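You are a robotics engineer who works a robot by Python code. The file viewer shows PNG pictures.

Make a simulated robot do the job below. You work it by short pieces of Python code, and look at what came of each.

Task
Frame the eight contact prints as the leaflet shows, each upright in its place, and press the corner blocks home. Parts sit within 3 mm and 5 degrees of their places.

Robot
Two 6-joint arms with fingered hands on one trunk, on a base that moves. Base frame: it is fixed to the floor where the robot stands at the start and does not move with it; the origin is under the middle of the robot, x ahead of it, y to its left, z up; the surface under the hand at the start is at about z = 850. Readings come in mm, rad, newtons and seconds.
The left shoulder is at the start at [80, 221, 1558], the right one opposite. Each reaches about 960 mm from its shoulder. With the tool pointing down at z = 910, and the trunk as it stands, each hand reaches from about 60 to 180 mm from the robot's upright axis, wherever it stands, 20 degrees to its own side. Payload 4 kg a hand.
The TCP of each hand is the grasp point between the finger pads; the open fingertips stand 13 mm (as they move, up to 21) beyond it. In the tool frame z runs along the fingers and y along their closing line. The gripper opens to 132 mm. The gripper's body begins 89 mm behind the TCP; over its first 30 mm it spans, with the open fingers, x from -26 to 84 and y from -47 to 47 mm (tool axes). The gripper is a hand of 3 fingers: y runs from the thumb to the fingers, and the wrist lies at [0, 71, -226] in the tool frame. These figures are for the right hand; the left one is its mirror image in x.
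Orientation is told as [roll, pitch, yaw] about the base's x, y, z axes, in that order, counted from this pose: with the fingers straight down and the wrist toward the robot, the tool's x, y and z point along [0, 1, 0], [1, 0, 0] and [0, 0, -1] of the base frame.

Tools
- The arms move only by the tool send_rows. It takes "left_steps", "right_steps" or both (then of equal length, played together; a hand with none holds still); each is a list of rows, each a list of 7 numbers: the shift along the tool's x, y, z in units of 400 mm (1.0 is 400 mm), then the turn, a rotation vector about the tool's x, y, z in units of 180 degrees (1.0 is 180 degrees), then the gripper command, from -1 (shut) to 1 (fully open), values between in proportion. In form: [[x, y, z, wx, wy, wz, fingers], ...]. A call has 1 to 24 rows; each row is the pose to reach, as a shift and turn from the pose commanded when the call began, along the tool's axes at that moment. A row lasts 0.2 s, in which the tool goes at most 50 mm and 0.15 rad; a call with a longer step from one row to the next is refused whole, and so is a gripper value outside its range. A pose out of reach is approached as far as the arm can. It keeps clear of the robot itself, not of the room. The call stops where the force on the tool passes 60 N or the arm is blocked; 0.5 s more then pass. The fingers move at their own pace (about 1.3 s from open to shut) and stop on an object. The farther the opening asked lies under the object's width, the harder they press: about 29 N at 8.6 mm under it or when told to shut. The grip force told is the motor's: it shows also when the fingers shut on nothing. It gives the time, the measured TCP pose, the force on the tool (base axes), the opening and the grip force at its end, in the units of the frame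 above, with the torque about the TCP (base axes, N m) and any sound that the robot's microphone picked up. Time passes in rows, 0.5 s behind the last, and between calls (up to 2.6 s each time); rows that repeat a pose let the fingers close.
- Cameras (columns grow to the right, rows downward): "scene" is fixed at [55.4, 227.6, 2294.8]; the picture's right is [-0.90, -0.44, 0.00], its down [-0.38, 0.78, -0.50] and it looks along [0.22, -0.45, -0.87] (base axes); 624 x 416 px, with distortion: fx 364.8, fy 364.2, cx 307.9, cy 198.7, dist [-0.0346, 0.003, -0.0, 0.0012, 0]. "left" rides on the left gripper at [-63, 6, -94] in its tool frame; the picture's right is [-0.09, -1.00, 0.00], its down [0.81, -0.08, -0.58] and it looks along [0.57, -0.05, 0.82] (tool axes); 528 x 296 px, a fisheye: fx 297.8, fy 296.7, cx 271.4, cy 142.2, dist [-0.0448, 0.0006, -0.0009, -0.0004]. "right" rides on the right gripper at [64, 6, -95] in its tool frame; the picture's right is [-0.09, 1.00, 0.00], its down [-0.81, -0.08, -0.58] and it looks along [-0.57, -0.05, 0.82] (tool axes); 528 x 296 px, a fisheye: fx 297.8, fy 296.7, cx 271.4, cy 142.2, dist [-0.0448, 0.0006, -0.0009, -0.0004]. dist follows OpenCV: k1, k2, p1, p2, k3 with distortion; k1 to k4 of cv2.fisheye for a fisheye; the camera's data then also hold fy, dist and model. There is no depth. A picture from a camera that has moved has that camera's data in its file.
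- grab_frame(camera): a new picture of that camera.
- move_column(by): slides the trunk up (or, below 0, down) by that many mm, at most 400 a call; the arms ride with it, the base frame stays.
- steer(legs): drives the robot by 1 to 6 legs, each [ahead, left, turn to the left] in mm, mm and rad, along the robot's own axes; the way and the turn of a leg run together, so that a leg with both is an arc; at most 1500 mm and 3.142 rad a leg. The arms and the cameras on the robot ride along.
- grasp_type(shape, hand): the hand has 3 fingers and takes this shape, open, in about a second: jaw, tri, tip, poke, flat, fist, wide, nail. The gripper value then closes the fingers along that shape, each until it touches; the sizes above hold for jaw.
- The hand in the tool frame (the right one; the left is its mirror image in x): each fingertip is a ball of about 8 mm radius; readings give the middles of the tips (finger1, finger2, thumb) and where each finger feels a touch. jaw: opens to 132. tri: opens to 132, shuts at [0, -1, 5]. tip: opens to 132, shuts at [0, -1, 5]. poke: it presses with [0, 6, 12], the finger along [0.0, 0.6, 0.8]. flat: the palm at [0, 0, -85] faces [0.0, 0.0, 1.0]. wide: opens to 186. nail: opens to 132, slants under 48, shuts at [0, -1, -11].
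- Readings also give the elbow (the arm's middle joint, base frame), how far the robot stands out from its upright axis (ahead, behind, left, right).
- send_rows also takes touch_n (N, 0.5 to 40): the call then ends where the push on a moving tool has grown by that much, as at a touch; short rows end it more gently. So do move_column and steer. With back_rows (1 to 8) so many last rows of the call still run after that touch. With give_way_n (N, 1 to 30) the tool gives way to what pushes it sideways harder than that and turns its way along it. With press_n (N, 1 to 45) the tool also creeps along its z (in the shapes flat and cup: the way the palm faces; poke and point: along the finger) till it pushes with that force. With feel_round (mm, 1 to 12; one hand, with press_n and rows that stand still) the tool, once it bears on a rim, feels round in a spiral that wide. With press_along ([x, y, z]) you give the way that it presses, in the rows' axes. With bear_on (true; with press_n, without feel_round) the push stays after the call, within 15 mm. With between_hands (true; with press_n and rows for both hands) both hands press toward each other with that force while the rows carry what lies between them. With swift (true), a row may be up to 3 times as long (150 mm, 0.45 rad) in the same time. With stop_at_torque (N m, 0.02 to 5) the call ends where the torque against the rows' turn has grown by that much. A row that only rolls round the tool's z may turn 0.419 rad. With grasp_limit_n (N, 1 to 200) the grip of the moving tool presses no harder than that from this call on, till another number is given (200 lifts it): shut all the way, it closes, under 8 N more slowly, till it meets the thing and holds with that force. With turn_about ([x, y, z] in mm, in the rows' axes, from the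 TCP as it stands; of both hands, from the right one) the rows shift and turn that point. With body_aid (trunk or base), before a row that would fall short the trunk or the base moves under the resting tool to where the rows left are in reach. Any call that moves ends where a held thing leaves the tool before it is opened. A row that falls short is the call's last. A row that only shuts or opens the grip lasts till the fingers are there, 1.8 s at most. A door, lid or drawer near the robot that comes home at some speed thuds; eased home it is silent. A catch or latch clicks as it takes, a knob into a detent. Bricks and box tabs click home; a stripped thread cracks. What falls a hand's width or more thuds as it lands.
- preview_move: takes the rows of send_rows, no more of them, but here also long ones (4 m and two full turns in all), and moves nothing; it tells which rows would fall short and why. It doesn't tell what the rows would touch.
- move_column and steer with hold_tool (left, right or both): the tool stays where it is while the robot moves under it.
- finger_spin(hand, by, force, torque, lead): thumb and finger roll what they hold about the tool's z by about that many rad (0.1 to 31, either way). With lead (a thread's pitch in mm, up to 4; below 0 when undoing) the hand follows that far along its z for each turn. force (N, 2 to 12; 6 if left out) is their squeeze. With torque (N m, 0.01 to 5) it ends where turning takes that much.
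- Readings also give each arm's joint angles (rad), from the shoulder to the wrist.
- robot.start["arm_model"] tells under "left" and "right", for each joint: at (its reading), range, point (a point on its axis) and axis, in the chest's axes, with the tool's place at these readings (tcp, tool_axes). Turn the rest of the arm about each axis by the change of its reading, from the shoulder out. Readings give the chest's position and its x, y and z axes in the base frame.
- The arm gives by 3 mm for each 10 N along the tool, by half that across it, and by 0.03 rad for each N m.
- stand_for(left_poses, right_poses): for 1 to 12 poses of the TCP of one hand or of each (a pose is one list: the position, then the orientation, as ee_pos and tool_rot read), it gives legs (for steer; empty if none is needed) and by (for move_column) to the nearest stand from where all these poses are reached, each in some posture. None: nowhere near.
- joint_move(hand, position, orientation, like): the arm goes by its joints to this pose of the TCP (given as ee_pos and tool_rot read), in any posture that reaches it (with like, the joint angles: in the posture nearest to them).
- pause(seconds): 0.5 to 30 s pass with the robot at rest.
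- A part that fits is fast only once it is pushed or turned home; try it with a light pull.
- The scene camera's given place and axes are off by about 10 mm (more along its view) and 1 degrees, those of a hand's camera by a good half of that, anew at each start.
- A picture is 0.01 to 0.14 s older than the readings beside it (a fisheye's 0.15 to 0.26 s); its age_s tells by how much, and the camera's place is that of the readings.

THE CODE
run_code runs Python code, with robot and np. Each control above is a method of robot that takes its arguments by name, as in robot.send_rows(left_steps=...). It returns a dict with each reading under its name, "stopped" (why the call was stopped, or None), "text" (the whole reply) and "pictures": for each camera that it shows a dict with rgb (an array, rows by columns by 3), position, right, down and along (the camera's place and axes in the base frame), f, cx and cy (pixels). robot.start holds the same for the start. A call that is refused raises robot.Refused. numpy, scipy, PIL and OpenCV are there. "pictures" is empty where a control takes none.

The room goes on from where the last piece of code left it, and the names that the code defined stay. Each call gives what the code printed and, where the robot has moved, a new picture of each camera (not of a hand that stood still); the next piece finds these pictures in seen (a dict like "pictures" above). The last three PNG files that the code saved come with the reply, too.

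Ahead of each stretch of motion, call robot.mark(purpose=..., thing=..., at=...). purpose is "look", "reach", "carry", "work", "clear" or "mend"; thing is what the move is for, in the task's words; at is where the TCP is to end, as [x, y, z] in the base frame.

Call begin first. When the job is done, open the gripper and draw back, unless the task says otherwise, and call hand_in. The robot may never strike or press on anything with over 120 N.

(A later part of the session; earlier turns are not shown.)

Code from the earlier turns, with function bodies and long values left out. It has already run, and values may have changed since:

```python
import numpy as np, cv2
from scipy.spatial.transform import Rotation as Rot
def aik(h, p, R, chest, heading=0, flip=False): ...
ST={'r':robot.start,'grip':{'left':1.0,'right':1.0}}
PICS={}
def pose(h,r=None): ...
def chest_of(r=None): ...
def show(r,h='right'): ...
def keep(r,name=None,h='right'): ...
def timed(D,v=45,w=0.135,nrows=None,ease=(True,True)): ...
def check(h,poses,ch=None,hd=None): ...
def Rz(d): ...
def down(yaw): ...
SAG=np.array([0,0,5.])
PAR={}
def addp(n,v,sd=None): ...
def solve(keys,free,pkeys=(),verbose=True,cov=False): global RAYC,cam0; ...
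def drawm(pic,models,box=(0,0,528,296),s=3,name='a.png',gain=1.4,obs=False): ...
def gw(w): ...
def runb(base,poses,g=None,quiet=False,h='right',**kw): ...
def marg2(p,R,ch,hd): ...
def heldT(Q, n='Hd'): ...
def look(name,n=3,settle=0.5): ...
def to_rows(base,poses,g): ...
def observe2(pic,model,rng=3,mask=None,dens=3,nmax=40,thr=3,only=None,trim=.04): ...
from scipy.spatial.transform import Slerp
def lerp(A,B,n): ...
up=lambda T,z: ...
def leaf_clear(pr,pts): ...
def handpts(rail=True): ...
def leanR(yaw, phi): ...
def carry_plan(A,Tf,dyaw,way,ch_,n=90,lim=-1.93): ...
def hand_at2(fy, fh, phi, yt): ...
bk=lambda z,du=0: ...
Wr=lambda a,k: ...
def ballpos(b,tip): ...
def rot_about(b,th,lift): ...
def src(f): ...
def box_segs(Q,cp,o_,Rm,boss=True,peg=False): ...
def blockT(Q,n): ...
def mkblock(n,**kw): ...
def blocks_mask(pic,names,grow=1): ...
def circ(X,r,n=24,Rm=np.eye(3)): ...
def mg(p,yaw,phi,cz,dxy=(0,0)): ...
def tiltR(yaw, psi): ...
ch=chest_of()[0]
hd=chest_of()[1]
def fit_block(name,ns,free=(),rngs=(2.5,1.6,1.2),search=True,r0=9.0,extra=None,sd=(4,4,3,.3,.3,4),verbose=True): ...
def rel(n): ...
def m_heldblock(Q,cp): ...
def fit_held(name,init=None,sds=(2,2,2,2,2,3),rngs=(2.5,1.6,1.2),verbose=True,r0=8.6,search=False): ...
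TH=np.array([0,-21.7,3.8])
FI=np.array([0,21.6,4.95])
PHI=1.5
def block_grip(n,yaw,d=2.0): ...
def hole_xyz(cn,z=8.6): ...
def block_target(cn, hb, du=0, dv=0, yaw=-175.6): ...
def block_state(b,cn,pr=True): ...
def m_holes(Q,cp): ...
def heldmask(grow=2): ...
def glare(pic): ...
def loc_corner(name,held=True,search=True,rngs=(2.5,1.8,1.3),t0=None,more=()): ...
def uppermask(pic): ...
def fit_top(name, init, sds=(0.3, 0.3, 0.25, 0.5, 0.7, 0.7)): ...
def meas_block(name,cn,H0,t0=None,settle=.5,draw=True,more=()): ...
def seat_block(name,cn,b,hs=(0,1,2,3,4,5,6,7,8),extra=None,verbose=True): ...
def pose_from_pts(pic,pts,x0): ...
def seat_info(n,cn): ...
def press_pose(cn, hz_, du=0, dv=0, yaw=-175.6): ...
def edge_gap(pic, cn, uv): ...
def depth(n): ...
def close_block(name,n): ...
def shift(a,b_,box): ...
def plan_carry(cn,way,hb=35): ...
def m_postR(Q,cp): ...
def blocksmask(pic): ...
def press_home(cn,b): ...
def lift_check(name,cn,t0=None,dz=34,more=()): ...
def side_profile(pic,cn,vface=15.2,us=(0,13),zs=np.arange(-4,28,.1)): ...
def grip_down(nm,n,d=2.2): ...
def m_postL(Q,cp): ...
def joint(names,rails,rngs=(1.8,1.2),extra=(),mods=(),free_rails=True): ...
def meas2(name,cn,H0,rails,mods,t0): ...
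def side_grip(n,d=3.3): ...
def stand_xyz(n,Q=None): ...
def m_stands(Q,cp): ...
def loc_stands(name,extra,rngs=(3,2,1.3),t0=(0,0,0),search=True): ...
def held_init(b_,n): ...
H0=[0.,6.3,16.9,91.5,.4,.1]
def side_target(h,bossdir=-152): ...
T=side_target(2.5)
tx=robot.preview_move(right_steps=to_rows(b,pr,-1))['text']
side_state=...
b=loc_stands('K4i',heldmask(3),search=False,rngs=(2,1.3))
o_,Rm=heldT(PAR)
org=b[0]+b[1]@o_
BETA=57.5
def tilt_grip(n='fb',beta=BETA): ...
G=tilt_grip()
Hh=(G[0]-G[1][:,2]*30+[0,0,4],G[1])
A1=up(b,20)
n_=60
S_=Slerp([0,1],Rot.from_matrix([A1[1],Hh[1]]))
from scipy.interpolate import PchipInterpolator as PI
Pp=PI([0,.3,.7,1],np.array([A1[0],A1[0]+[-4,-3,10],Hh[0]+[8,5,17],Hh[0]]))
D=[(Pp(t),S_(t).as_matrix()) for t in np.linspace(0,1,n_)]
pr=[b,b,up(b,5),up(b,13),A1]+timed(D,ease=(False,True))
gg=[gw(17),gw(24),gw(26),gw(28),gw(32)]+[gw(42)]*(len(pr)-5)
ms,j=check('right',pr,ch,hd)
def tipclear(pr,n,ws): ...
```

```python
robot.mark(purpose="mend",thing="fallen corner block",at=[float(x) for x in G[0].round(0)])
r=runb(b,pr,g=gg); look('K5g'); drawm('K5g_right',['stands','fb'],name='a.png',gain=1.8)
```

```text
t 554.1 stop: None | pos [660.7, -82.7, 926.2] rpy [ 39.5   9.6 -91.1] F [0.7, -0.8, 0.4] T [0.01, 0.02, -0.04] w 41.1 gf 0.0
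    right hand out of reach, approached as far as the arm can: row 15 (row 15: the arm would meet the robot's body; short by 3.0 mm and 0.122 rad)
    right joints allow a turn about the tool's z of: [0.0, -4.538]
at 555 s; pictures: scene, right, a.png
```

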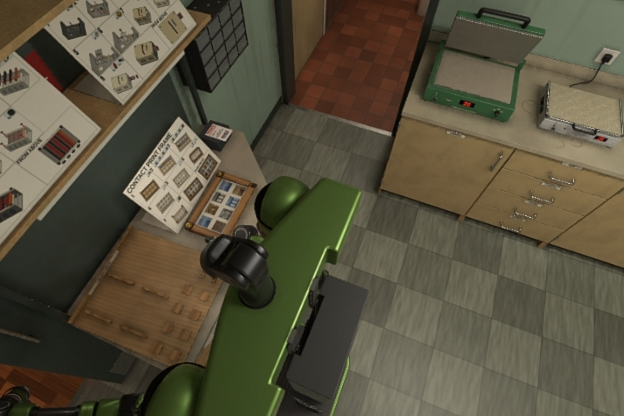

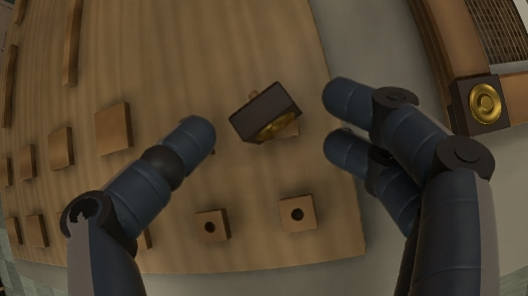

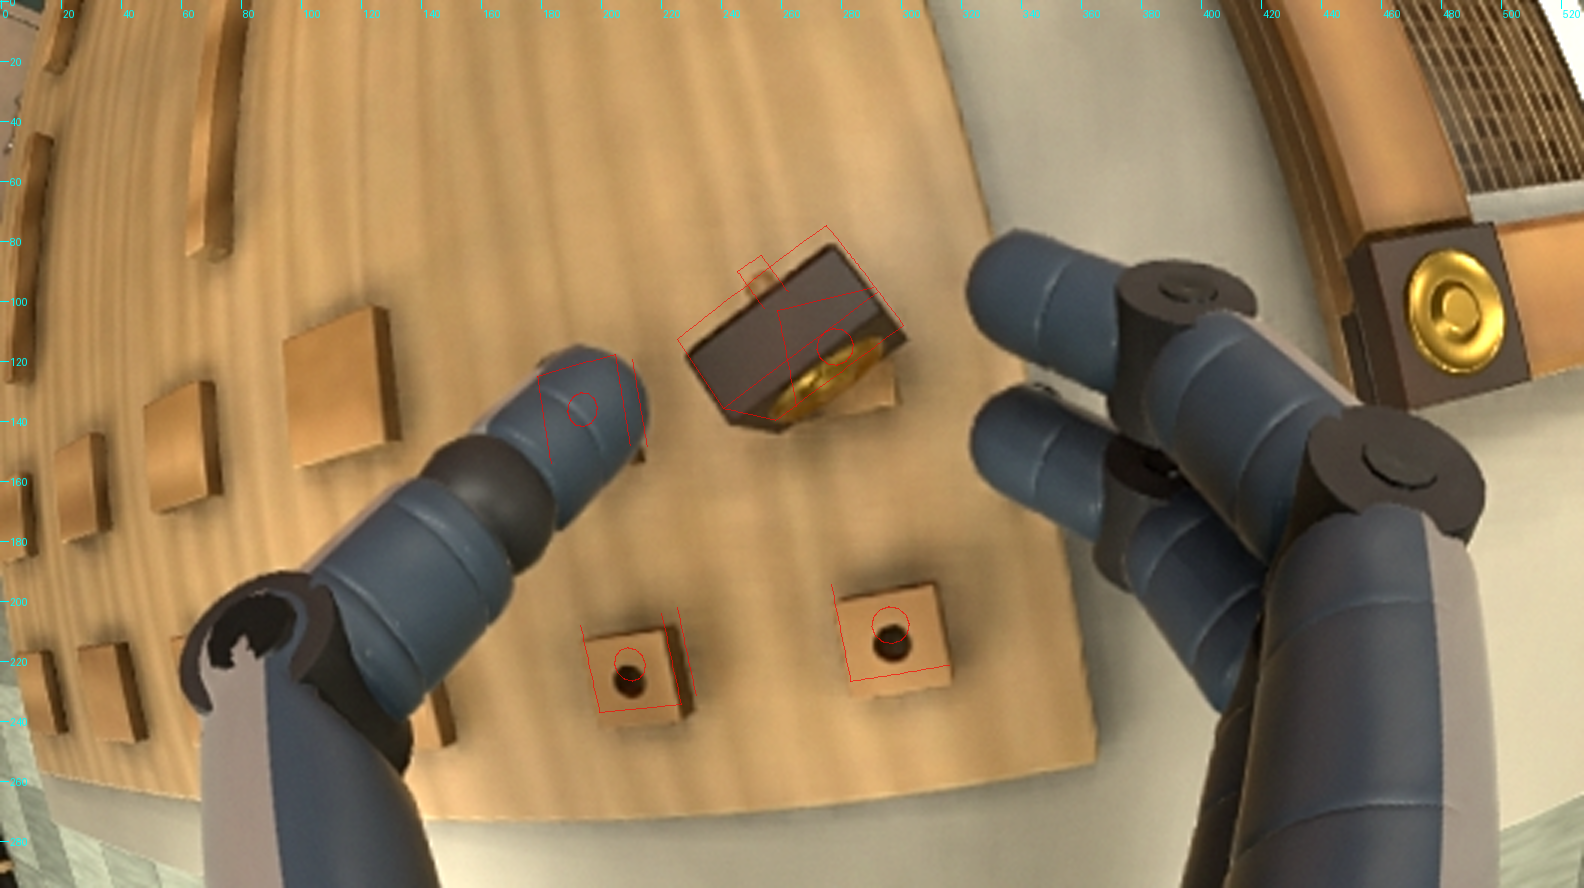

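```python
print(r['right_joint angles'],r['right_elbow'],r['chest position'])
A=pose('right'); print(robot.preview_move(right_steps=to_rows(A,lerp(A,Hh,6)+lerp(Hh,G,3),gw(42)))['text'])
for nm,T_ in(('now',A),('hover',Hh),('grip',G)):
    for c_ in ((203,95,1465),(203,95,1520),(203,95,1570),(140,95,1465),(100,95,1465)):
        q=aik('right',T_[0]+SAG,T_[1],np.array(c_,float),hd); print(nm,c_,None if q is None else np.round(q,2))
```

```text
[0.3, -0.401, 0.0, 2.026, 1.038, -1.288, 0.995] [178.2, -94.1, 1104.1] [201.0, 96.1, 1465.8]
right hand would fall short: row 1 (row 1: the arm would meet the robot's body; short by 3.0 mm and 0.087 rad; another posture of the arm reaches the last pose; with body_aid the robot looks for a place from which the rows are in reach)
right fingertips at the last pose, as now bent (base frame): [[700.0, -96.0, 896.0], [688.0, -103.0, 876.0], [665.0, -49.0, 886.0]]
now (203, 95, 1465) [ 0.29 -0.4   2.04  1.03 -1.29  1.02]
now (203, 95, 1520) [ 0.29 -0.38  1.86  1.07 -1.21  0.88]
now (203, 95, 1570) [ 0.29 -0.35  1.69  1.12 -1.15  0.75]
now (140, 95, 1465) [ 0.24 -0.23  1.91  1.   -1.27  1.08]
now (100, 95, 1465) [ 0.21 -0.13  1.81  1.   -1.25  1.1 ]
hover (203, 95, 1465) [ 0.51 -0.32  1.82  1.12 -1.69  0.24]
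hover (203, 95, 1520) [ 0.51 -0.28  1.62  1.11 -1.62  0.1 ]
hover (203, 95, 1570) [ 0.51 -0.23  1.42  1.11 -1.56 -0.03]
hover (140, 95, 1465) [ 0.42 -0.17  1.69  1.13 -1.62  0.3 ]
hover (100, 95, 1465) [ 0.38 -0.07  1.59  1.13 -1.58  0.32]
grip (203, 95, 1465) [ 0.44 -0.27  1.72  1.13 -1.6   0.23]
grip (203, 95, 1520) [ 0.44 -0.22  1.51  1.13 -1.53  0.09]
grip (203, 95, 1570) [ 0.44 -0.16  1.29  1.14 -1.47 -0.05]
grip (140, 95, 1465) [ 0.36 -0.11  1.58  1.14 -1.54  0.28]
grip (100, 95, 1465) [ 0.33 -0.01  1.47  1.14 -1.51  0.29]
at 555 s; pictures: scene
```

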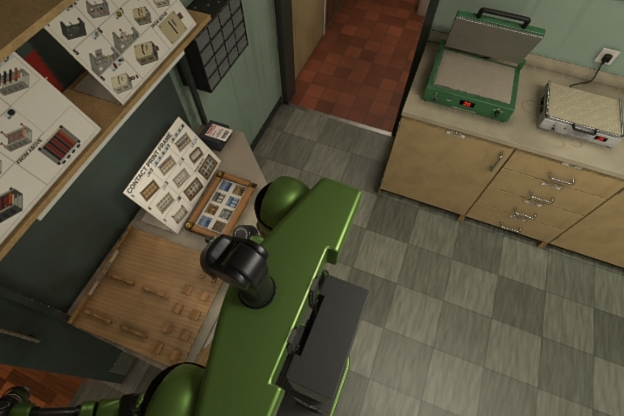

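```python
for c_ in((143,93,1465),(123,92,1465),(103,91,1465),(123,92,1500)):
    c_=np.array(c_,float); f=lambda p,R:round(float(marg2(np.array(p,float),R,c_,hd)),2)
    print(c_,'grip',f(*G),'hover',f(*Hh),'set',[f([677,-76,884],tiltR(y,32.5)) for y in(-85,-100,-115,-130,-145)],'set+30',[f([677,-76,914],tiltR(y,32.5)) for y in(-100,-115,-130)],'vert',[f([677,-76,887],down(y)) for y in(-100,-115,-130,-145)],'nr',f(*press_pose('nr',20)),f(*press_pose('nr',60)))
    for T_ in(A,Hh,G): q=aik('right',T_[0]+SAG,T_[1],c_,hd); print('   ',np.round(q[:3],2),end='')
    print()
```

```text
[ 143.   93. 1465.] grip 0.47 hover 0.39 set [0.08, 0.18, 0.29, 0.42, 0.51] set+30 [0.1, 0.23, 0.36] vert [0.39, 0.55, 0.7, 0.5] nr 0.75 0.69
    [ 0.23 -0.24  1.92]    [ 0.42 -0.18  1.7 ]    [ 0.36 -0.12  1.59]
[ 123.   92. 1465.] grip 0.48 hover 0.41 set [0.16, 0.23, 0.33, 0.45, 0.52] set+30 [0.14, 0.26, 0.39] vert [0.41, 0.56, 0.71, 0.5] nr 0.74 0.68
    [ 0.22 -0.19  1.87]    [ 0.39 -0.13  1.65]    [ 0.34 -0.07  1.54]
[ 103.   91. 1465.] grip 0.5 hover 0.43 set [-1.0, 0.3, 0.37, 0.48, 0.54] set+30 [0.19, 0.29, 0.42] vert [0.43, 0.58, 0.73, 0.5] nr 0.73 0.67
    [ 0.2  -0.14  1.82]    [ 0.37 -0.08  1.6 ]    [ 0.32 -0.02  1.48]
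[ 123.   92. 1500.] grip 0.53 hover 0.45 set [-1.0, 0.34, 0.42, 0.53, 0.61] set+30 [0.24, 0.34, 0.46] vert [0.49, 0.65, 0.8, 0.54] nr 0.8 0.73
    [ 0.22 -0.18  1.76]    [ 0.39 -0.11  1.53]    [ 0.34 -0.05  1.4 ]
at 555 s; pictures: none, as the robot has not moved
```

```python
r=robot.steer(legs=[[-100,0,0]],hold_tool='right'); keep(r); show(r,'right'); print(r['robot x, y, heading'],r['right_joint angles'],r['right_elbow'])
ch,hd=chest_of(); print(ch,hd)
look('K5g')
b=loc_stands('K5g',blocks_mask('K5g_right',['fb'],10),t0=(-3,0,0))
drawm('K5g_right',['stands','fb'],name='a.png',gain=1.8)
```

```text
t 557.4 stop: None | pos [660.9, -83.6, 925.7] rpy [ 39.4   9.7 -91.2] F [0.3, -0.5, -1.3] T [0.0, 0.0, -0.02] w 41.1 gf 0.1
[96.9, 94.2, 0.043] [0.209, -0.143, 0.0, 1.817, 1.002, -1.237, 1.091] [173.7, -124.8, 1089.8]
[ 104.    90.9 1466.1] 0.044914717922663154
cost 30.0 K5g/stands:155,0.20

true-reading [ 3.3  0.4 -1.3]
at 558 s; pictures: scene, left, a.png
```

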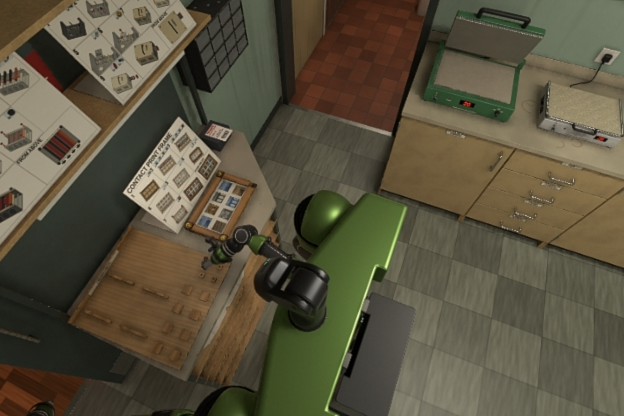

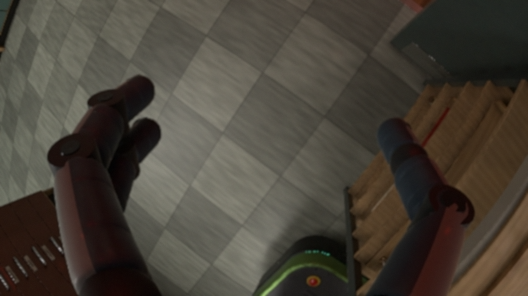

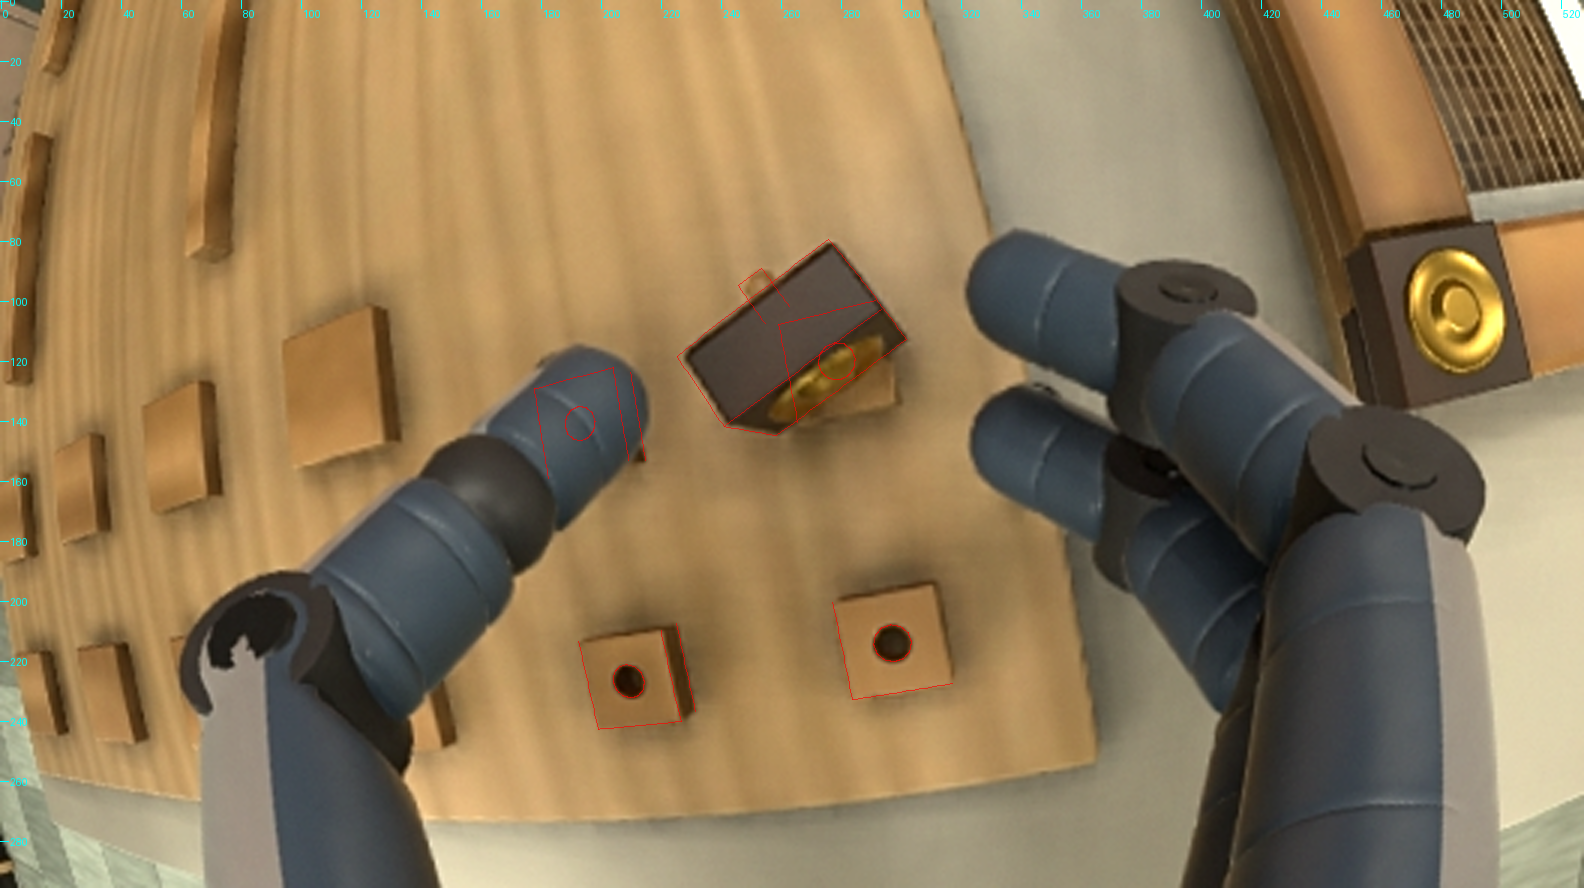

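```python
fit_block('K5g',['fb'],sd=(2,2,.1,.2,.2,3),search=False)
G=tilt_grip(); Hh=(G[0]-G[1][:,2]*27+[0,0,2],G[1])
S_=Slerp([0,1],Rot.from_matrix([b[1],Hh[1]])); Pp=PI([0,.5,1],np.array([b[0],(b[0]+Hh[0])/2+[-3,-2,2],Hh[0]]))
pr=timed([(Pp(t),S_(t).as_matrix()) for t in np.linspace(0,1,40)]); print(len(pr),tipclear(pr,'fb',[41]*len(pr)))
tx=robot.preview_move(right_steps=to_rows(b,pr,gw(42)))['text']; print(tx)
if tx.startswith('every row'):
    r=runb(b,pr,g=gw(42)); look('K5h'); b=loc_stands('K5h',blocks_mask('K5h_right',['fb'],6),t0=(3,.4,-1))
    def tips_in(b,n='fb',w_=30.7):
        o_,Rm=blockT(PAR,n); return ((b[0]+np.array([[12,w_/2+7,4.95],[-12,w_/2+7,4.95],[0,-w_/2-8,3.8]])@b[1].T-o_)@Rm).round(1)
    print(tips_in(b).tolist(),'goal',tips_in(G).tolist()); drawm('K5h_right',['stands','fb'],name='a.png',gain=1.8)
```

```text
cost 39.9 K5g/fb:108,0.39
fb.x=672.35(0.04) fb.y=-77.00(0.05) fb.z=885.97(0.09) fb.p=89.73(0.12) fb.q=0.32(0.13) fb.a=-60.43(0.20)
7 [np.float64(17.4), np.float64(15.3), np.float64(12.6), np.float64(10.8), np.float64(10.2), np.float64(10.6), np.float64(10.8)]
every row is in reach
right fingertips at the last pose, as now bent (base frame): [[677.0, -108.0, 914.0], [665.0, -114.0, 895.0], [642.0, -60.0, 905.0]]
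t 559.9 stop: None | pos [654.2, -88.0, 906.4] rpy [ 57.8  -0.8 -61.7] F [-0.6, -0.5, 0.0] T [0.02, 0.01, 0.02] w 41.1 gf 0.1
    right joints allow a turn about the tool's z of: [2.443, -3.491]
cost 42.4 K5h/stands:201,0.20

true-reading [ 3.1  1.4 -0.4]
[[23.6, 27.8, 7.5], [23.8, 7.5, 20.3], [-22.0, 17.0, 13.8]] goal [[23.3, 10.3, -13.5], [23.5, -10.0, -0.7], [-22.3, -0.1, -7.1]]
at 560 s; pictures: scene, right, a.png
```

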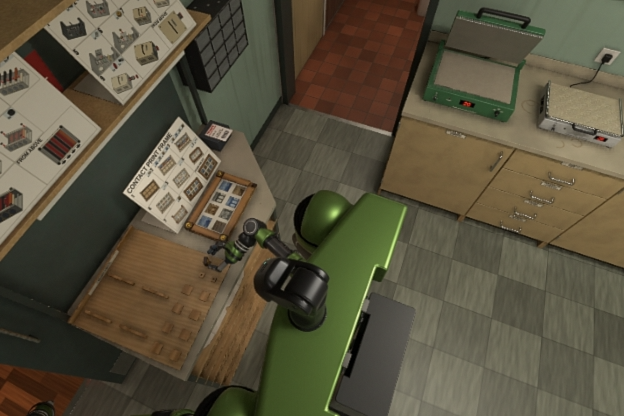

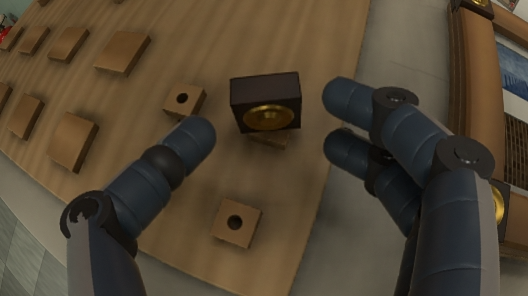

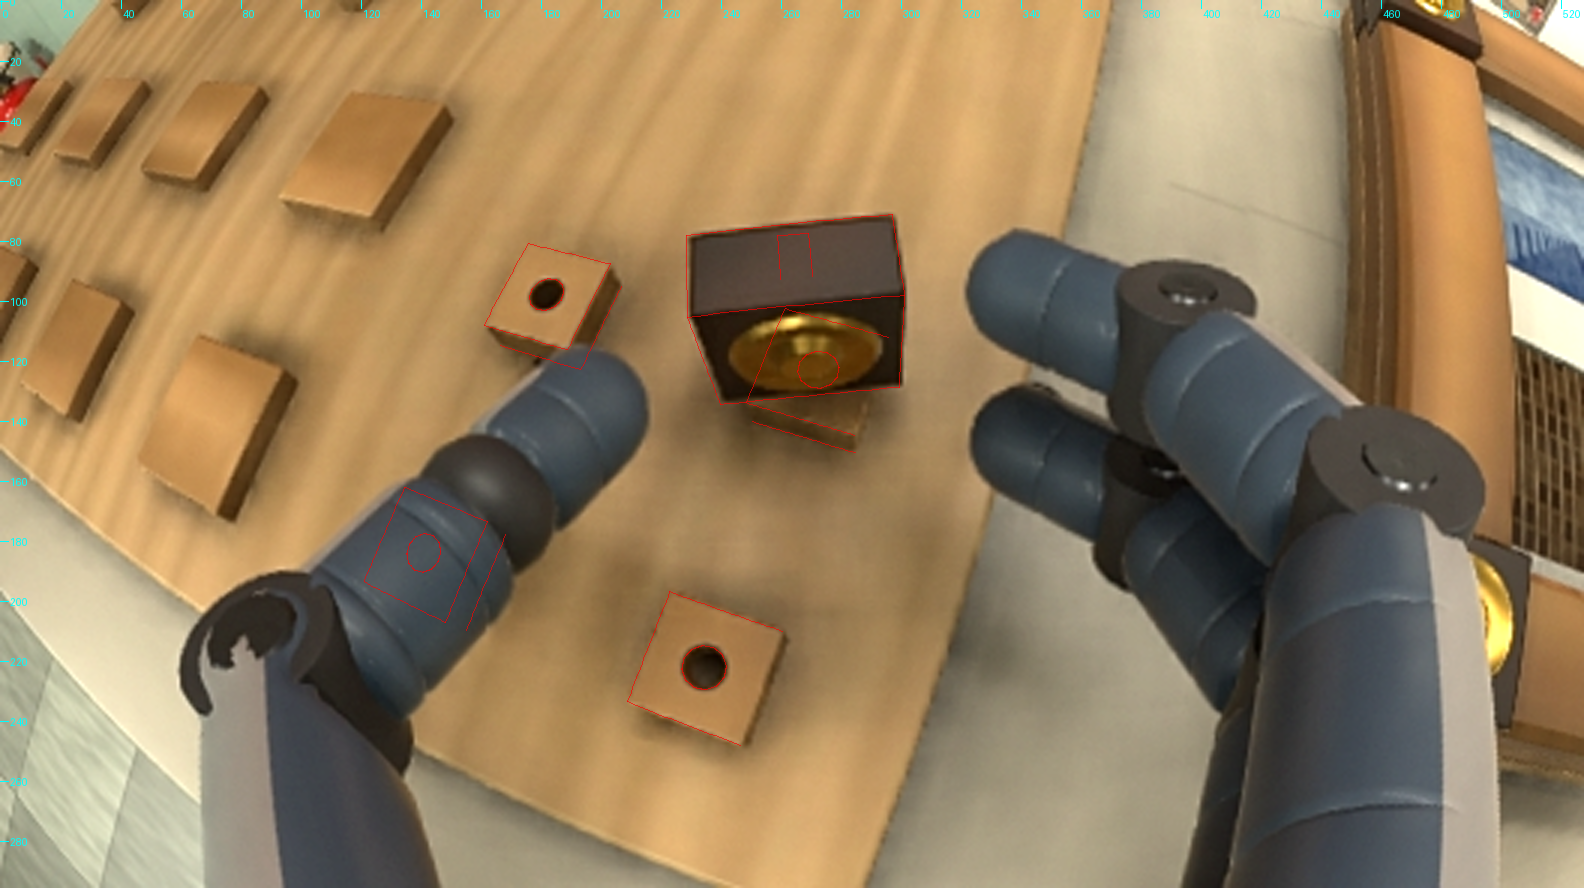

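```python
bk=lambda d:(G[0]-G[1][:,2]*d,G[1])
r=runb(b,[bk(19),bk(11),bk(5),bk(1.5),G],g=gw(38)); look('K5d'); b=loc_stands('K5d',blocks_mask('K5d_right',['fb'],4),t0=(3,1,-.6))
print('by stands',tips_in(b).tolist())
fit_block('K5d',['fb'],sd=(1,1,.3,.3,.3,1.5),search=False); print(tips_in(b).tolist()); drawm('K5d_right',['stands','fb'],box=(130,40,400,270),s=5,name='a.png',gain=1.8)
```

```text
t 562.1 stop: None | pos [670.0, -73.8, 887.6] rpy [ 57.8  -0.3 -61.8] F [0.2, 0.8, 0.2] T [0.01, -0.04, -0.02] w 39.2 gf 0.0
    right joints allow a turn about the tool's z of: [2.269, -3.491]
cost 39.0 K5d/stands:141,0.30

true-reading [ 4.4 -1.1  0.9]
by stands [[21.5, 10.8, -12.9], [21.5, -9.5, -0.2], [-24.2, 0.5, -6.8]]
cost 25.8 K5d/fb:90,0.27
fb.x=673.01(0.05) fb.y=-76.99(0.06) fb.z=885.18(0.14) fb.p=90.02(0.11) fb.q=0.05(0.16) fb.a=-60.44(0.19)
[[21.2, 11.4, -12.4], [21.1, -8.9, 0.4], [-24.5, 1.4, -6.2]]
at 563 s; pictures: scene, right, a.png
```

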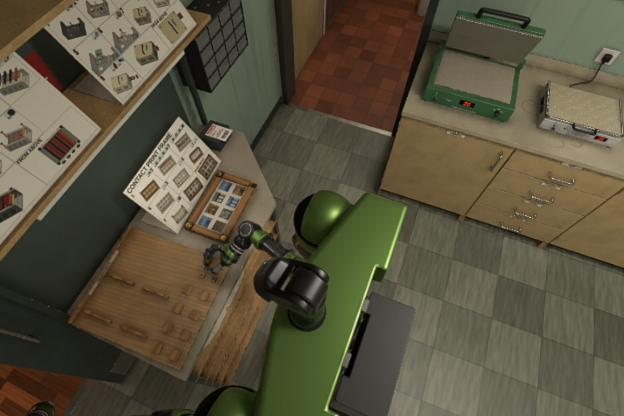

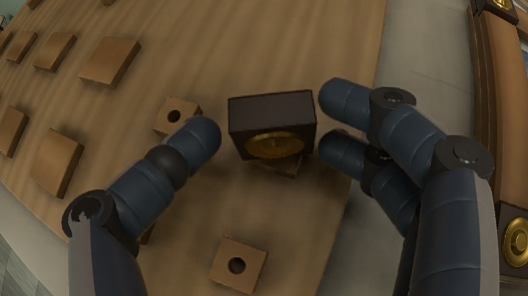

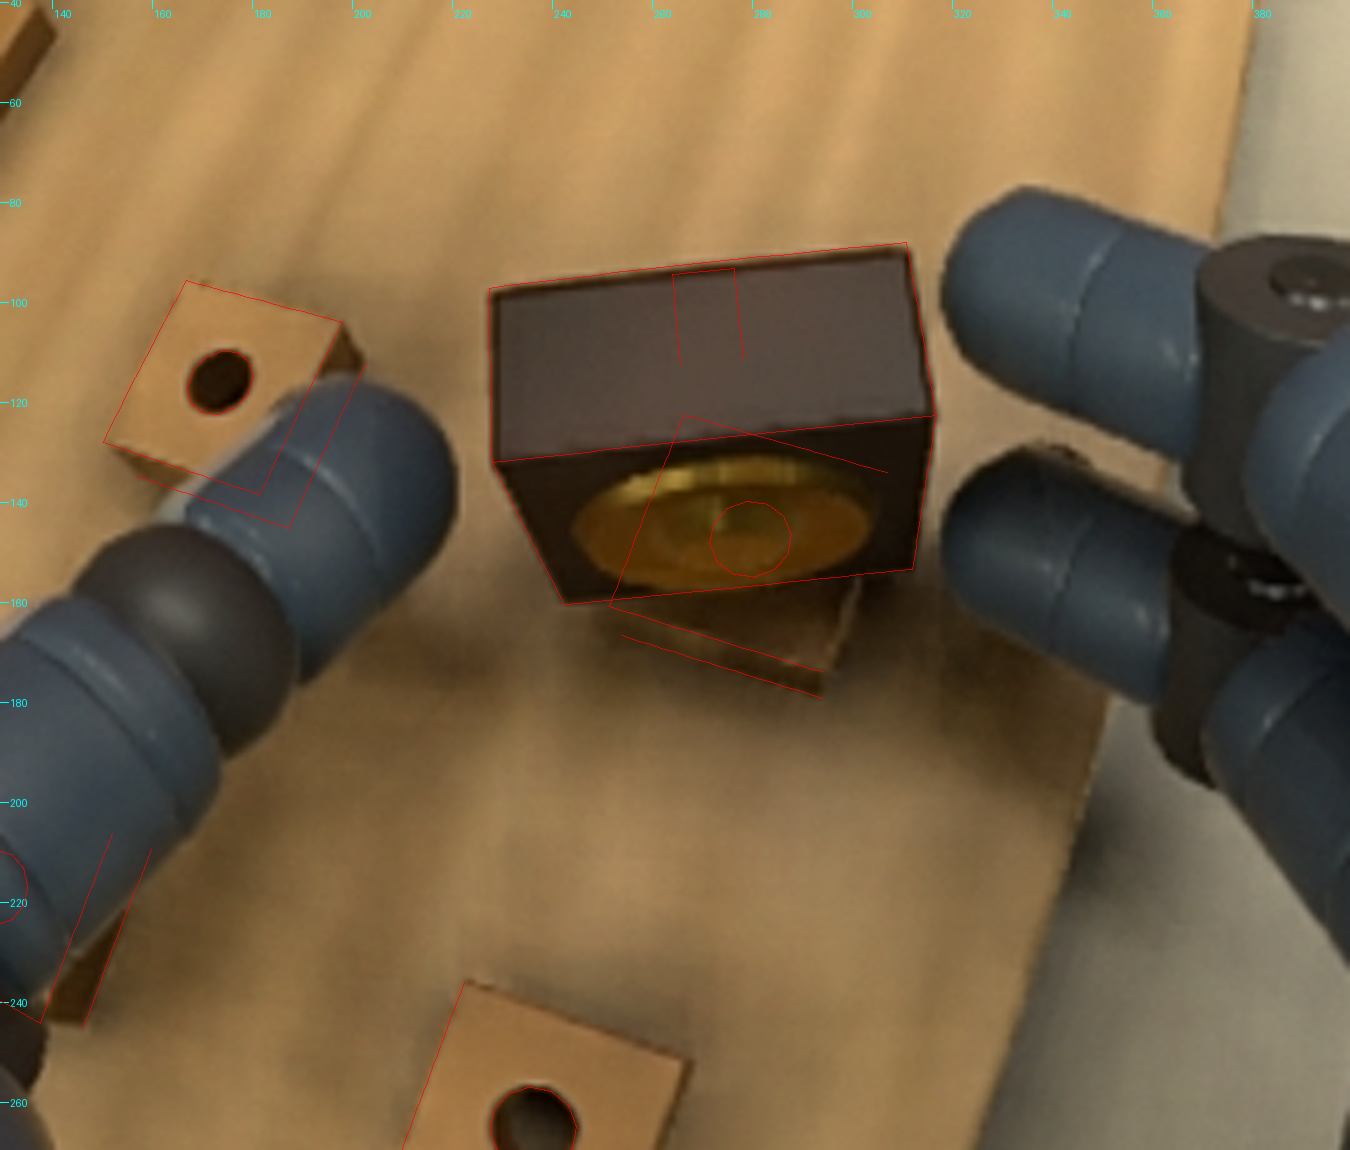

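```python
o_,Rm=blockT(PAR,'fb'); T=(b[0]+Rm@[1.7,-.6,-.7],b[1])
r=runb(b,[T],g=gw(38)); look('K5e'); b=loc_stands('K5e',blocks_mask('K5e_right',['fb'],4),t0=(4,0,0))
fit_block('K5e',['fb'],sd=(1,1,.3,.3,.3,1.5),search=False); tp=tips_in(b); print(tp.tolist())
if tp[1,2]<.15 and tp[0,2]>-14.3 and abs(tp[0,0]-23.3)<1.6 and abs(tp[2,1])<2.5:
    r=runb(b,[b],g=-1,grasp_limit_n=9); look('K5c'); ini=held_init(b,'fb'); print(np.round(ini,1))
    for k,v in zip('xyzpqa',ini): PAR['Hd.'+k]=v
    drawm_pic='K5c_tool'; fit_held('K5c',ini,sds=(.6,1.5,.6,3,3,3)); drawm('K5c_tool',['heldblock'],box=(190,50,340,190),s=7,name='a.png',gain=2.2); print(ST['r']['right_contact_force'])
```

```text
t 563.2 stop: None | pos [670.6, -76.7, 889.8] rpy [ 57.8  -0.3 -61.8] F [-0.6, -0.1, 0.1] T [0.02, -0.02, 0.01] w 39.2 gf 0.0
    right joints allow a turn about the tool's z of: [2.269, -3.491]
cost 46.1 K5e/stands:141,0.33

true-reading [ 4.7  0.4 -0.7]
cost 20.2 K5e/fb:103,0.26
fb.x=673.01(0.05) fb.y=-76.92(0.04) fb.z=885.11(0.12) fb.p=90.12(0.11) fb.q=0.02(0.13) fb.a=-60.40(0.19)
[[23.2, 11.8, -12.3], [23.1, -8.4, 0.6], [-22.6, 1.8, -6.1]]
at 564 s; pictures: scene
```

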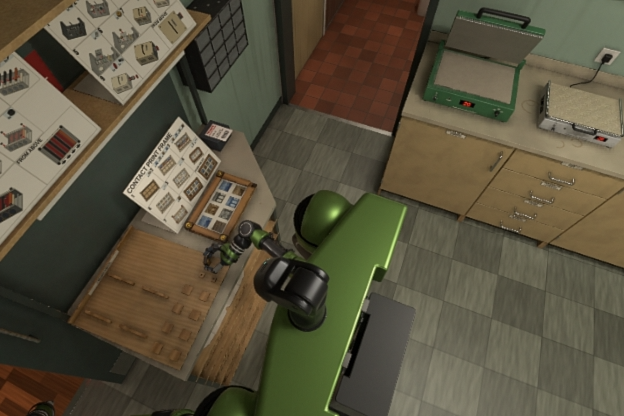

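```python
T=(b[0]+Rm@[0,-.7,-1.1],b[1])
r=runb(b,[T],g=gw(38)); look('K5f'); b=loc_stands('K5f',blocks_mask('K5f_right',['fb'],4),t0=(4,0,0))
fit_block('K5f',['fb'],sd=(1,1,.3,.3,.3,1.5),search=False); tp=tips_in(b); print(tp.tolist())
if tp[1,2]<.35 and tp[0,2]>-14.2 and abs(tp[0,0]-23.3)<1.6 and abs(tp[2,1])<2.5:
    r=runb(b,[b],g=-1,grasp_limit_n=9); look('K5c'); ini=held_init(b,'fb'); print(np.round(ini,1))
    fit_held('K5c',ini,sds=(.6,1.5,.6,3,3,3)); drawm('K5c_tool',['heldblock'],box=(190,50,340,190),s=7,name='a.png',gain=2.2); print(ST['r']['right_contact_force'])
```

```text
t 564.2 stop: None | pos [673.1, -77.4, 888.3] rpy [ 57.8  -0.3 -61.8] F [0.5, 0.1, -0.5] T [0.02, 0.02, 0.02] w 39.2 gf 0.2
    right joints allow a turn about the tool's z of: [2.269, -3.491]
cost 41.9 K5f/stands:143,0.27

true-reading [3.7 0.6 0.3]
cost 25.5 K5f/fb:104,0.30
fb.x=673.12(0.05) fb.y=-76.95(0.04) fb.z=885.31(0.12) fb.p=89.92(0.11) fb.q=0.07(0.14) fb.a=-60.30(0.19)
[[24.2, 11.4, -13.3], [24.1, -8.8, -0.5], [-21.6, 1.3, -7.2]]
t 566.2 stop: None | pos [673.2, -77.3, 888.6] rpy [ 57.8  -0.3 -61.8] F [-0.4, 0.4, 0.2] T [-0.05, 0.0, -0.01] w 28.2 gf 9.7
    right_touch: [[11.1, 16.0, 5.1], [-10.5, 16.2, 6.6], [0.1, -14.8, 3.3]]
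    right joints allow a turn about the tool's z of: [2.269, -3.491]
[-4.9 -1.6 -0.9 32.3 -1.8 89.8]
cost 15.7 K5/heldblock:69,0.19
Hd.x=-5.71(0.13) Hd.y=-2.55(0.24) Hd.z=-0.22(0.19) Hd.p=32.54(0.12) Hd.q=-3.45(1.05) Hd.a=88.83(0.65)
tips in block frame [[25.0, 13.2, -12.5], [24.7, -8.2, 0.7], [-19.4, 2.8, -6.9]]
[0.4, -0.4, -0.1]
at 567 s; pictures: scene, right, a.png
```

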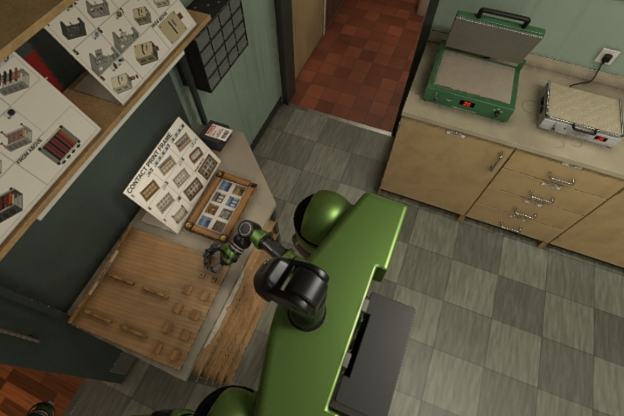

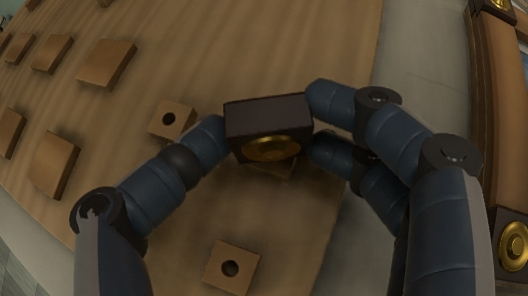

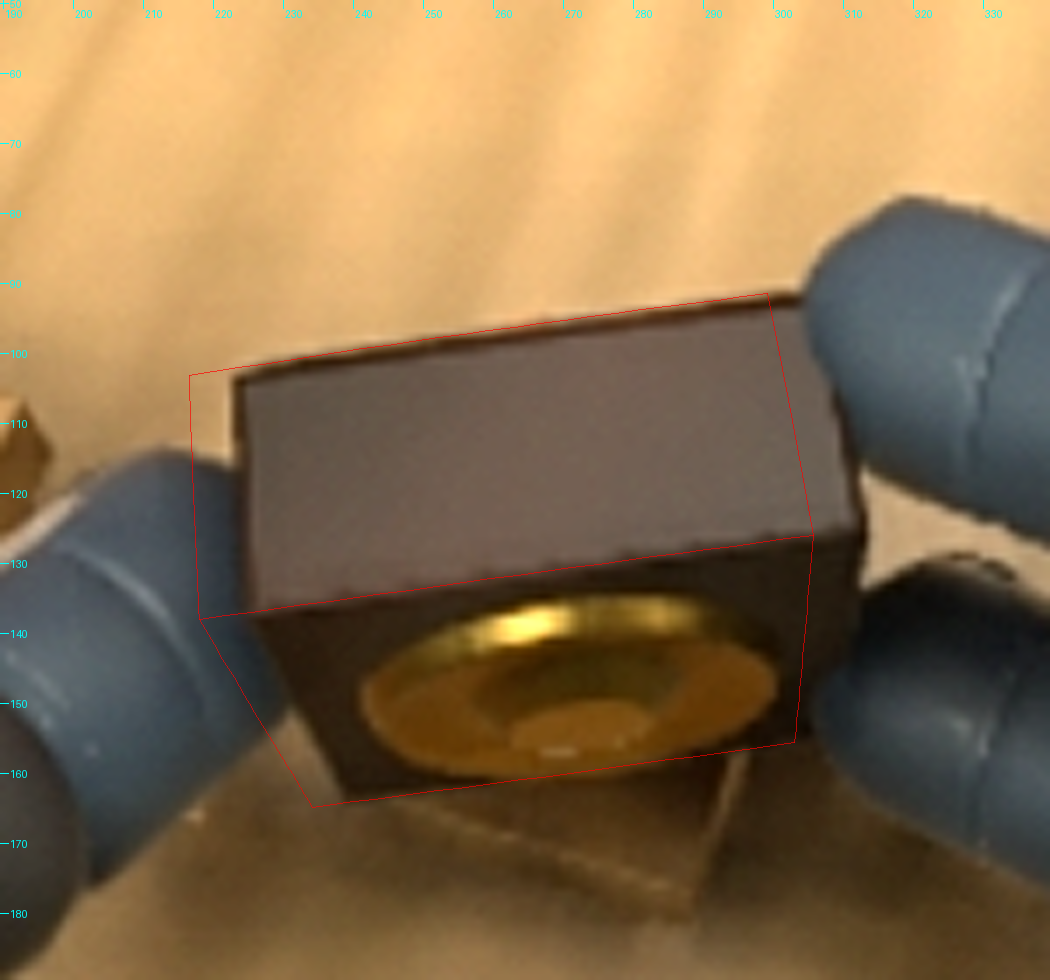

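```python
def fit_held2(name,init,sds=(1,1,1,2,2,2),rngs=(2,1.4,1.1),only=None,mask=None):
    PICS[name+'_tool']=dict(PICS[name+'_right']); pic=name+'_tool'; m=np.zeros((296,528),bool) if mask is None else mask
    for k,v,sd in zip('xyzpqa',init,sds): addp('Hd.'+k,v,sd)
    for rng in rngs:
        observe2(pic,'heldblock',rng,mask=m,thr=2.5,dens=1.2,trim=.08,only=only); solve([(pic,'heldblock')],['Hd.*'],verbose=rng==rngs[-1])
    o_,Rm=heldT(PAR); print('tips',((np.array([[12,22,4.95],[-12,22,4.95],[0,-22,3.8]])-o_)@Rm).round(1).tolist())
MK5=np.zeros((296,528),bool); MK5[85:113,300:]=True; MK5[140:170,303:]=True
fit_held2('K5c',[-5.5,-.2,-.4,32.4,-3,89],mask=MK5); drawm('K5c_tool',['heldblock'],box=(190,50,340,190),s=7,name='a.png',gain=2.2)
```

```text
cost 21.7 K5/heldblock:106,0.28
Hd.x=-5.55(0.08) Hd.y=-0.03(0.04) Hd.z=-0.24(0.13) Hd.p=32.55(0.10) Hd.q=-4.80(0.21) Hd.a=89.52(0.14)
tips [[22.5, 12.8, -12.1], [22.3, -7.4, 0.8], [-21.5, 1.7, -8.0]]
at 567 s; pictures: a.png
```

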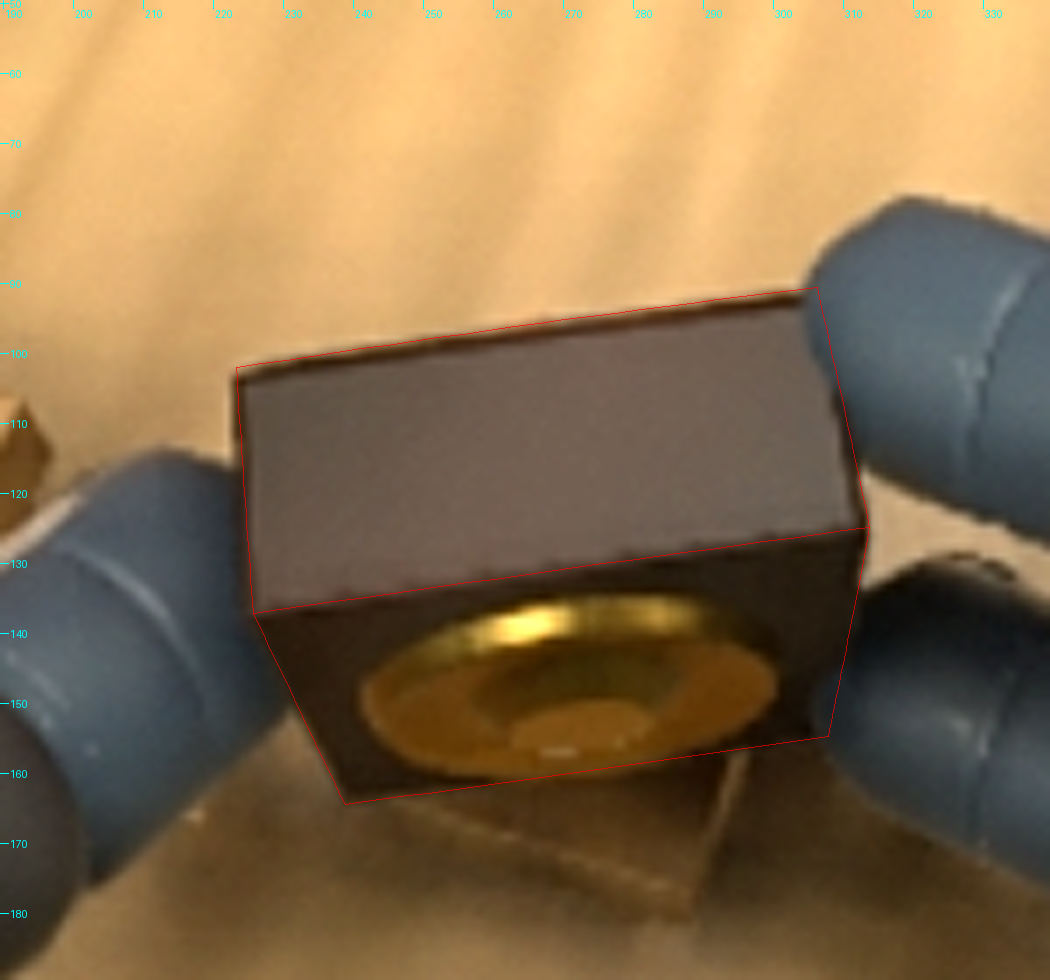

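```python
H5=[PAR['Hd.'+k] for k in 'xyzpqa']
look('K5c2',settle=0); fit_held2('K5c2',H5,mask=MK5); print(shift('K5c_right','K5c2_right',(216,95,250,150)),shift('K5c_right','K5c2_right',(285,115,318,140)))
def stand_target(hb,yaw,d=(0,0)):
    o_,Rm=heldT(PAR); best=None
    for a in np.arange(-180,180,.5):
        R=Rz(a)@Rm.T; y=np.degrees(np.arctan2(R[1,1],R[0,1])); e=abs((y-yaw+180)%360-180)
        if best is None or e<best[0]: best=(e,R)
    R=best[1]; return stand_xyz('s0')+[d[0],d[1],hb+PAR['K.h']]-R@o_,R
for y in(-100,-115,-125): T=stand_target(20,y); print(y,T[0].round(1),T[1][:,2].round(2),check('right',[T,stand_target(1,y)],ch,hd)[0])
```

```text
cost 21.8 K5c/heldblock:105,0.30
Hd.x=-5.54(0.08) Hd.y=-0.04(0.04) Hd.z=-0.26(0.13) Hd.p=32.58(0.11) Hd.q=-4.81(0.22) Hd.a=89.52(0.14)
tips [[22.5, 12.8, -12.2], [22.3, -7.4, 0.8], [-21.5, 1.7, -8.0]]
(array([-0.02,  0.01]), 1.0) (array([-0.01, -0.01]), 1.0)
-100 [681.6 -77.4 901.8] [-0.54  0.03 -0.84] [0.26 0.34]
-115 [681.2 -78.5 901.8] [-0.52  0.17 -0.84] [0.33 0.39]
-125 [680.8 -79.1 901.8] [-0.48  0.26 -0.84] [0.4  0.45]
at 567 s; pictures: none, as the robot has not moved
```

```python
robot.mark(purpose="mend",thing="fallen corner block",at=[float(x) for x in stand_target(1,-118)[0].round(0)])
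r=runb(b,[up(b,3),up(b,7),up(b,11)],g=-1); look('K5u'); fit_held2('K5u',H5,mask=MK5)
b=loc_stands('K5u',heldmask(3),t0=(4,0,0))
o_,Rm=heldT(PAR); cb=o_+Rm@[0,0,-PAR['K.h']/2]; T=stand_target(20,-118)
c0,c1=b[0]+b[1]@cb,T[0]+T[1]@cb; S_=Slerp([0,1],Rot.from_matrix([b[1],T[1]]))
D=[(c0+(c1-c0)*t+[0,0,7*np.sin(np.pi*t)]-S_(t).as_matrix()@cb,S_(t).as_matrix()) for t in np.linspace(0,1,60)]
pr=timed(D); ms,j=check('right',pr,ch,hd); print(len(pr),ms.round(2),j)
hp=np.array(handpts(False)); print('lowest hand point',[int((p+hp@R.T)[:,2].min()) for p,R in pr],'leaf',leaf_clear(pr,handpts(False)).min())
print([np.round(aik('right',p+SAG,R,ch,hd)[:2],2).tolist() for p,R in pr[::3]])
print(robot.preview_move(right_steps=to_rows(b,pr,-1))['text'])
```

```text
t 567.7 stop: None | pos [671.7, -77.1, 900.2] rpy [ 57.8  -0.3 -61.8] F [0.2, 0.0, 0.1] T [-0.03, -0.03, 0.0] w 28.2 gf 8.8
    right_touch: [[11.1, 15.9, 4.8], [-11.1, 15.3, 6.3], [-0.2, -14.8, 4.0]]
    right joints allow a turn about the tool's z of: [2.269, -3.491]
cost 22.2 K5/heldblock:108,0.25
Hd.x=-5.56(0.08) Hd.y=-0.02(0.04) Hd.z=-0.25(0.12) Hd.p=32.45(0.10) Hd.q=-4.79(0.21) Hd.a=89.51(0.14)
tips [[22.5, 12.9, -12.1], [22.3, -7.4, 0.7], [-21.5, 1.7, -8.0]]
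cost 35.8 K5u/stands:137,0.26

true-reading [4.4 0.1 0.3]
16 [0.49 0.5  0.49 0.48 0.47 0.45 0.42 0.4  0.38 0.36 0.34 0.34 0.33 0.34 0.35 0.35] 0.18407658576194497
lowest hand point [874, 875, 877, 879, 881, 884, 887, 890, 893, 893, 890, 887, 885, 883, 882, 881] leaf 100
[[0.31, -0.03], [0.24, 0.02], [0.18, 0.13], [0.15, 0.29], [0.14, 0.47], [0.15, 0.59]]
every row is in reach
right fingertips at the last pose, as now bent (base frame): [[674.0, -103.0, 892.0], [657.0, -92.0, 904.0], [687.0, -59.0, 897.0]]
at 568 s; pictures: scene, right
```

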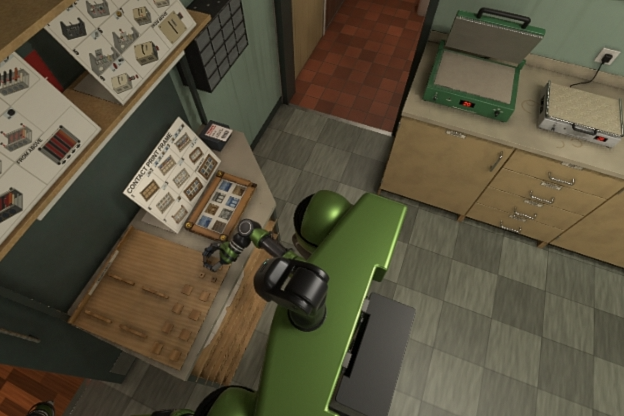

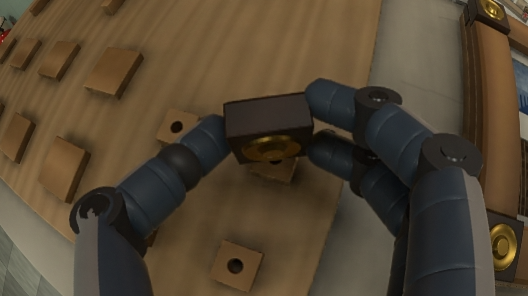

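```python
r=runb(b,pr,g=-1); look('K5t'); fit_held2('K5t',H5,mask=MK5,sds=(.5,.5,.5,1,1,1))
def stand_state(b):
    o_,Rm=heldT(PAR); Wp=lambda z:b[0]+b[1]@(o_+Rm@[0,0,z])-stand_xyz('s0'); Rw=b[1]@Rm
    tip,bot=Wp(-PAR['K.h']-8.5),Wp(-PAR['K.h']); print('peg tip',tip.round(2),'underside',bot.round(2),'tilt',np.degrees(Rw[:2,2]).round(1)); return tip,bot
b=loc_stands('K5t',heldmask(3),t0=(3,0,0)); st=stand_state(b)
drawm('K5t_right',['stands'],name='a.png',gain=1.8); drawm('K5t_right',['stands'],box=(200,30,340,180),s=7,name='b.png',gain=2)
```

```text
t 571.8 stop: None | pos [678.5, -78.6, 902.2] rpy [ -32.8   -4.2 -117.5] F [-0.5, 0.5, -0.1] T [-0.01, -0.01, -0.01] w 27.9 gf 8.5
    right_touch: [[11.0, 15.5, 4.6], [-10.7, 15.5, 6.1], [-0.3, -15.9, 3.6]]
    right joints allow a turn about the tool's z of: [0.873, -0.524]
cost 18.2 K5/heldblock:103,0.19
Hd.x=-5.03(0.08) Hd.y=-0.45(0.04) Hd.z=-0.90(0.12) Hd.p=33.43(0.09) Hd.q=-3.51(0.19) Hd.a=89.37(0.12)
tips [[23.0, 11.6, -13.0], [22.7, -8.5, 0.2], [-21.2, 1.1, -7.9]]
cost 24.1 K5t/stands:205,0.15

true-reading [-1.5  0.6 -0.8]
peg tip [-2.94  0.09 11.13] underside [-3.01  0.25 19.63] tilt [-0.5  1.1]
at 572 s; pictures: scene, right, a.png, b.png
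```

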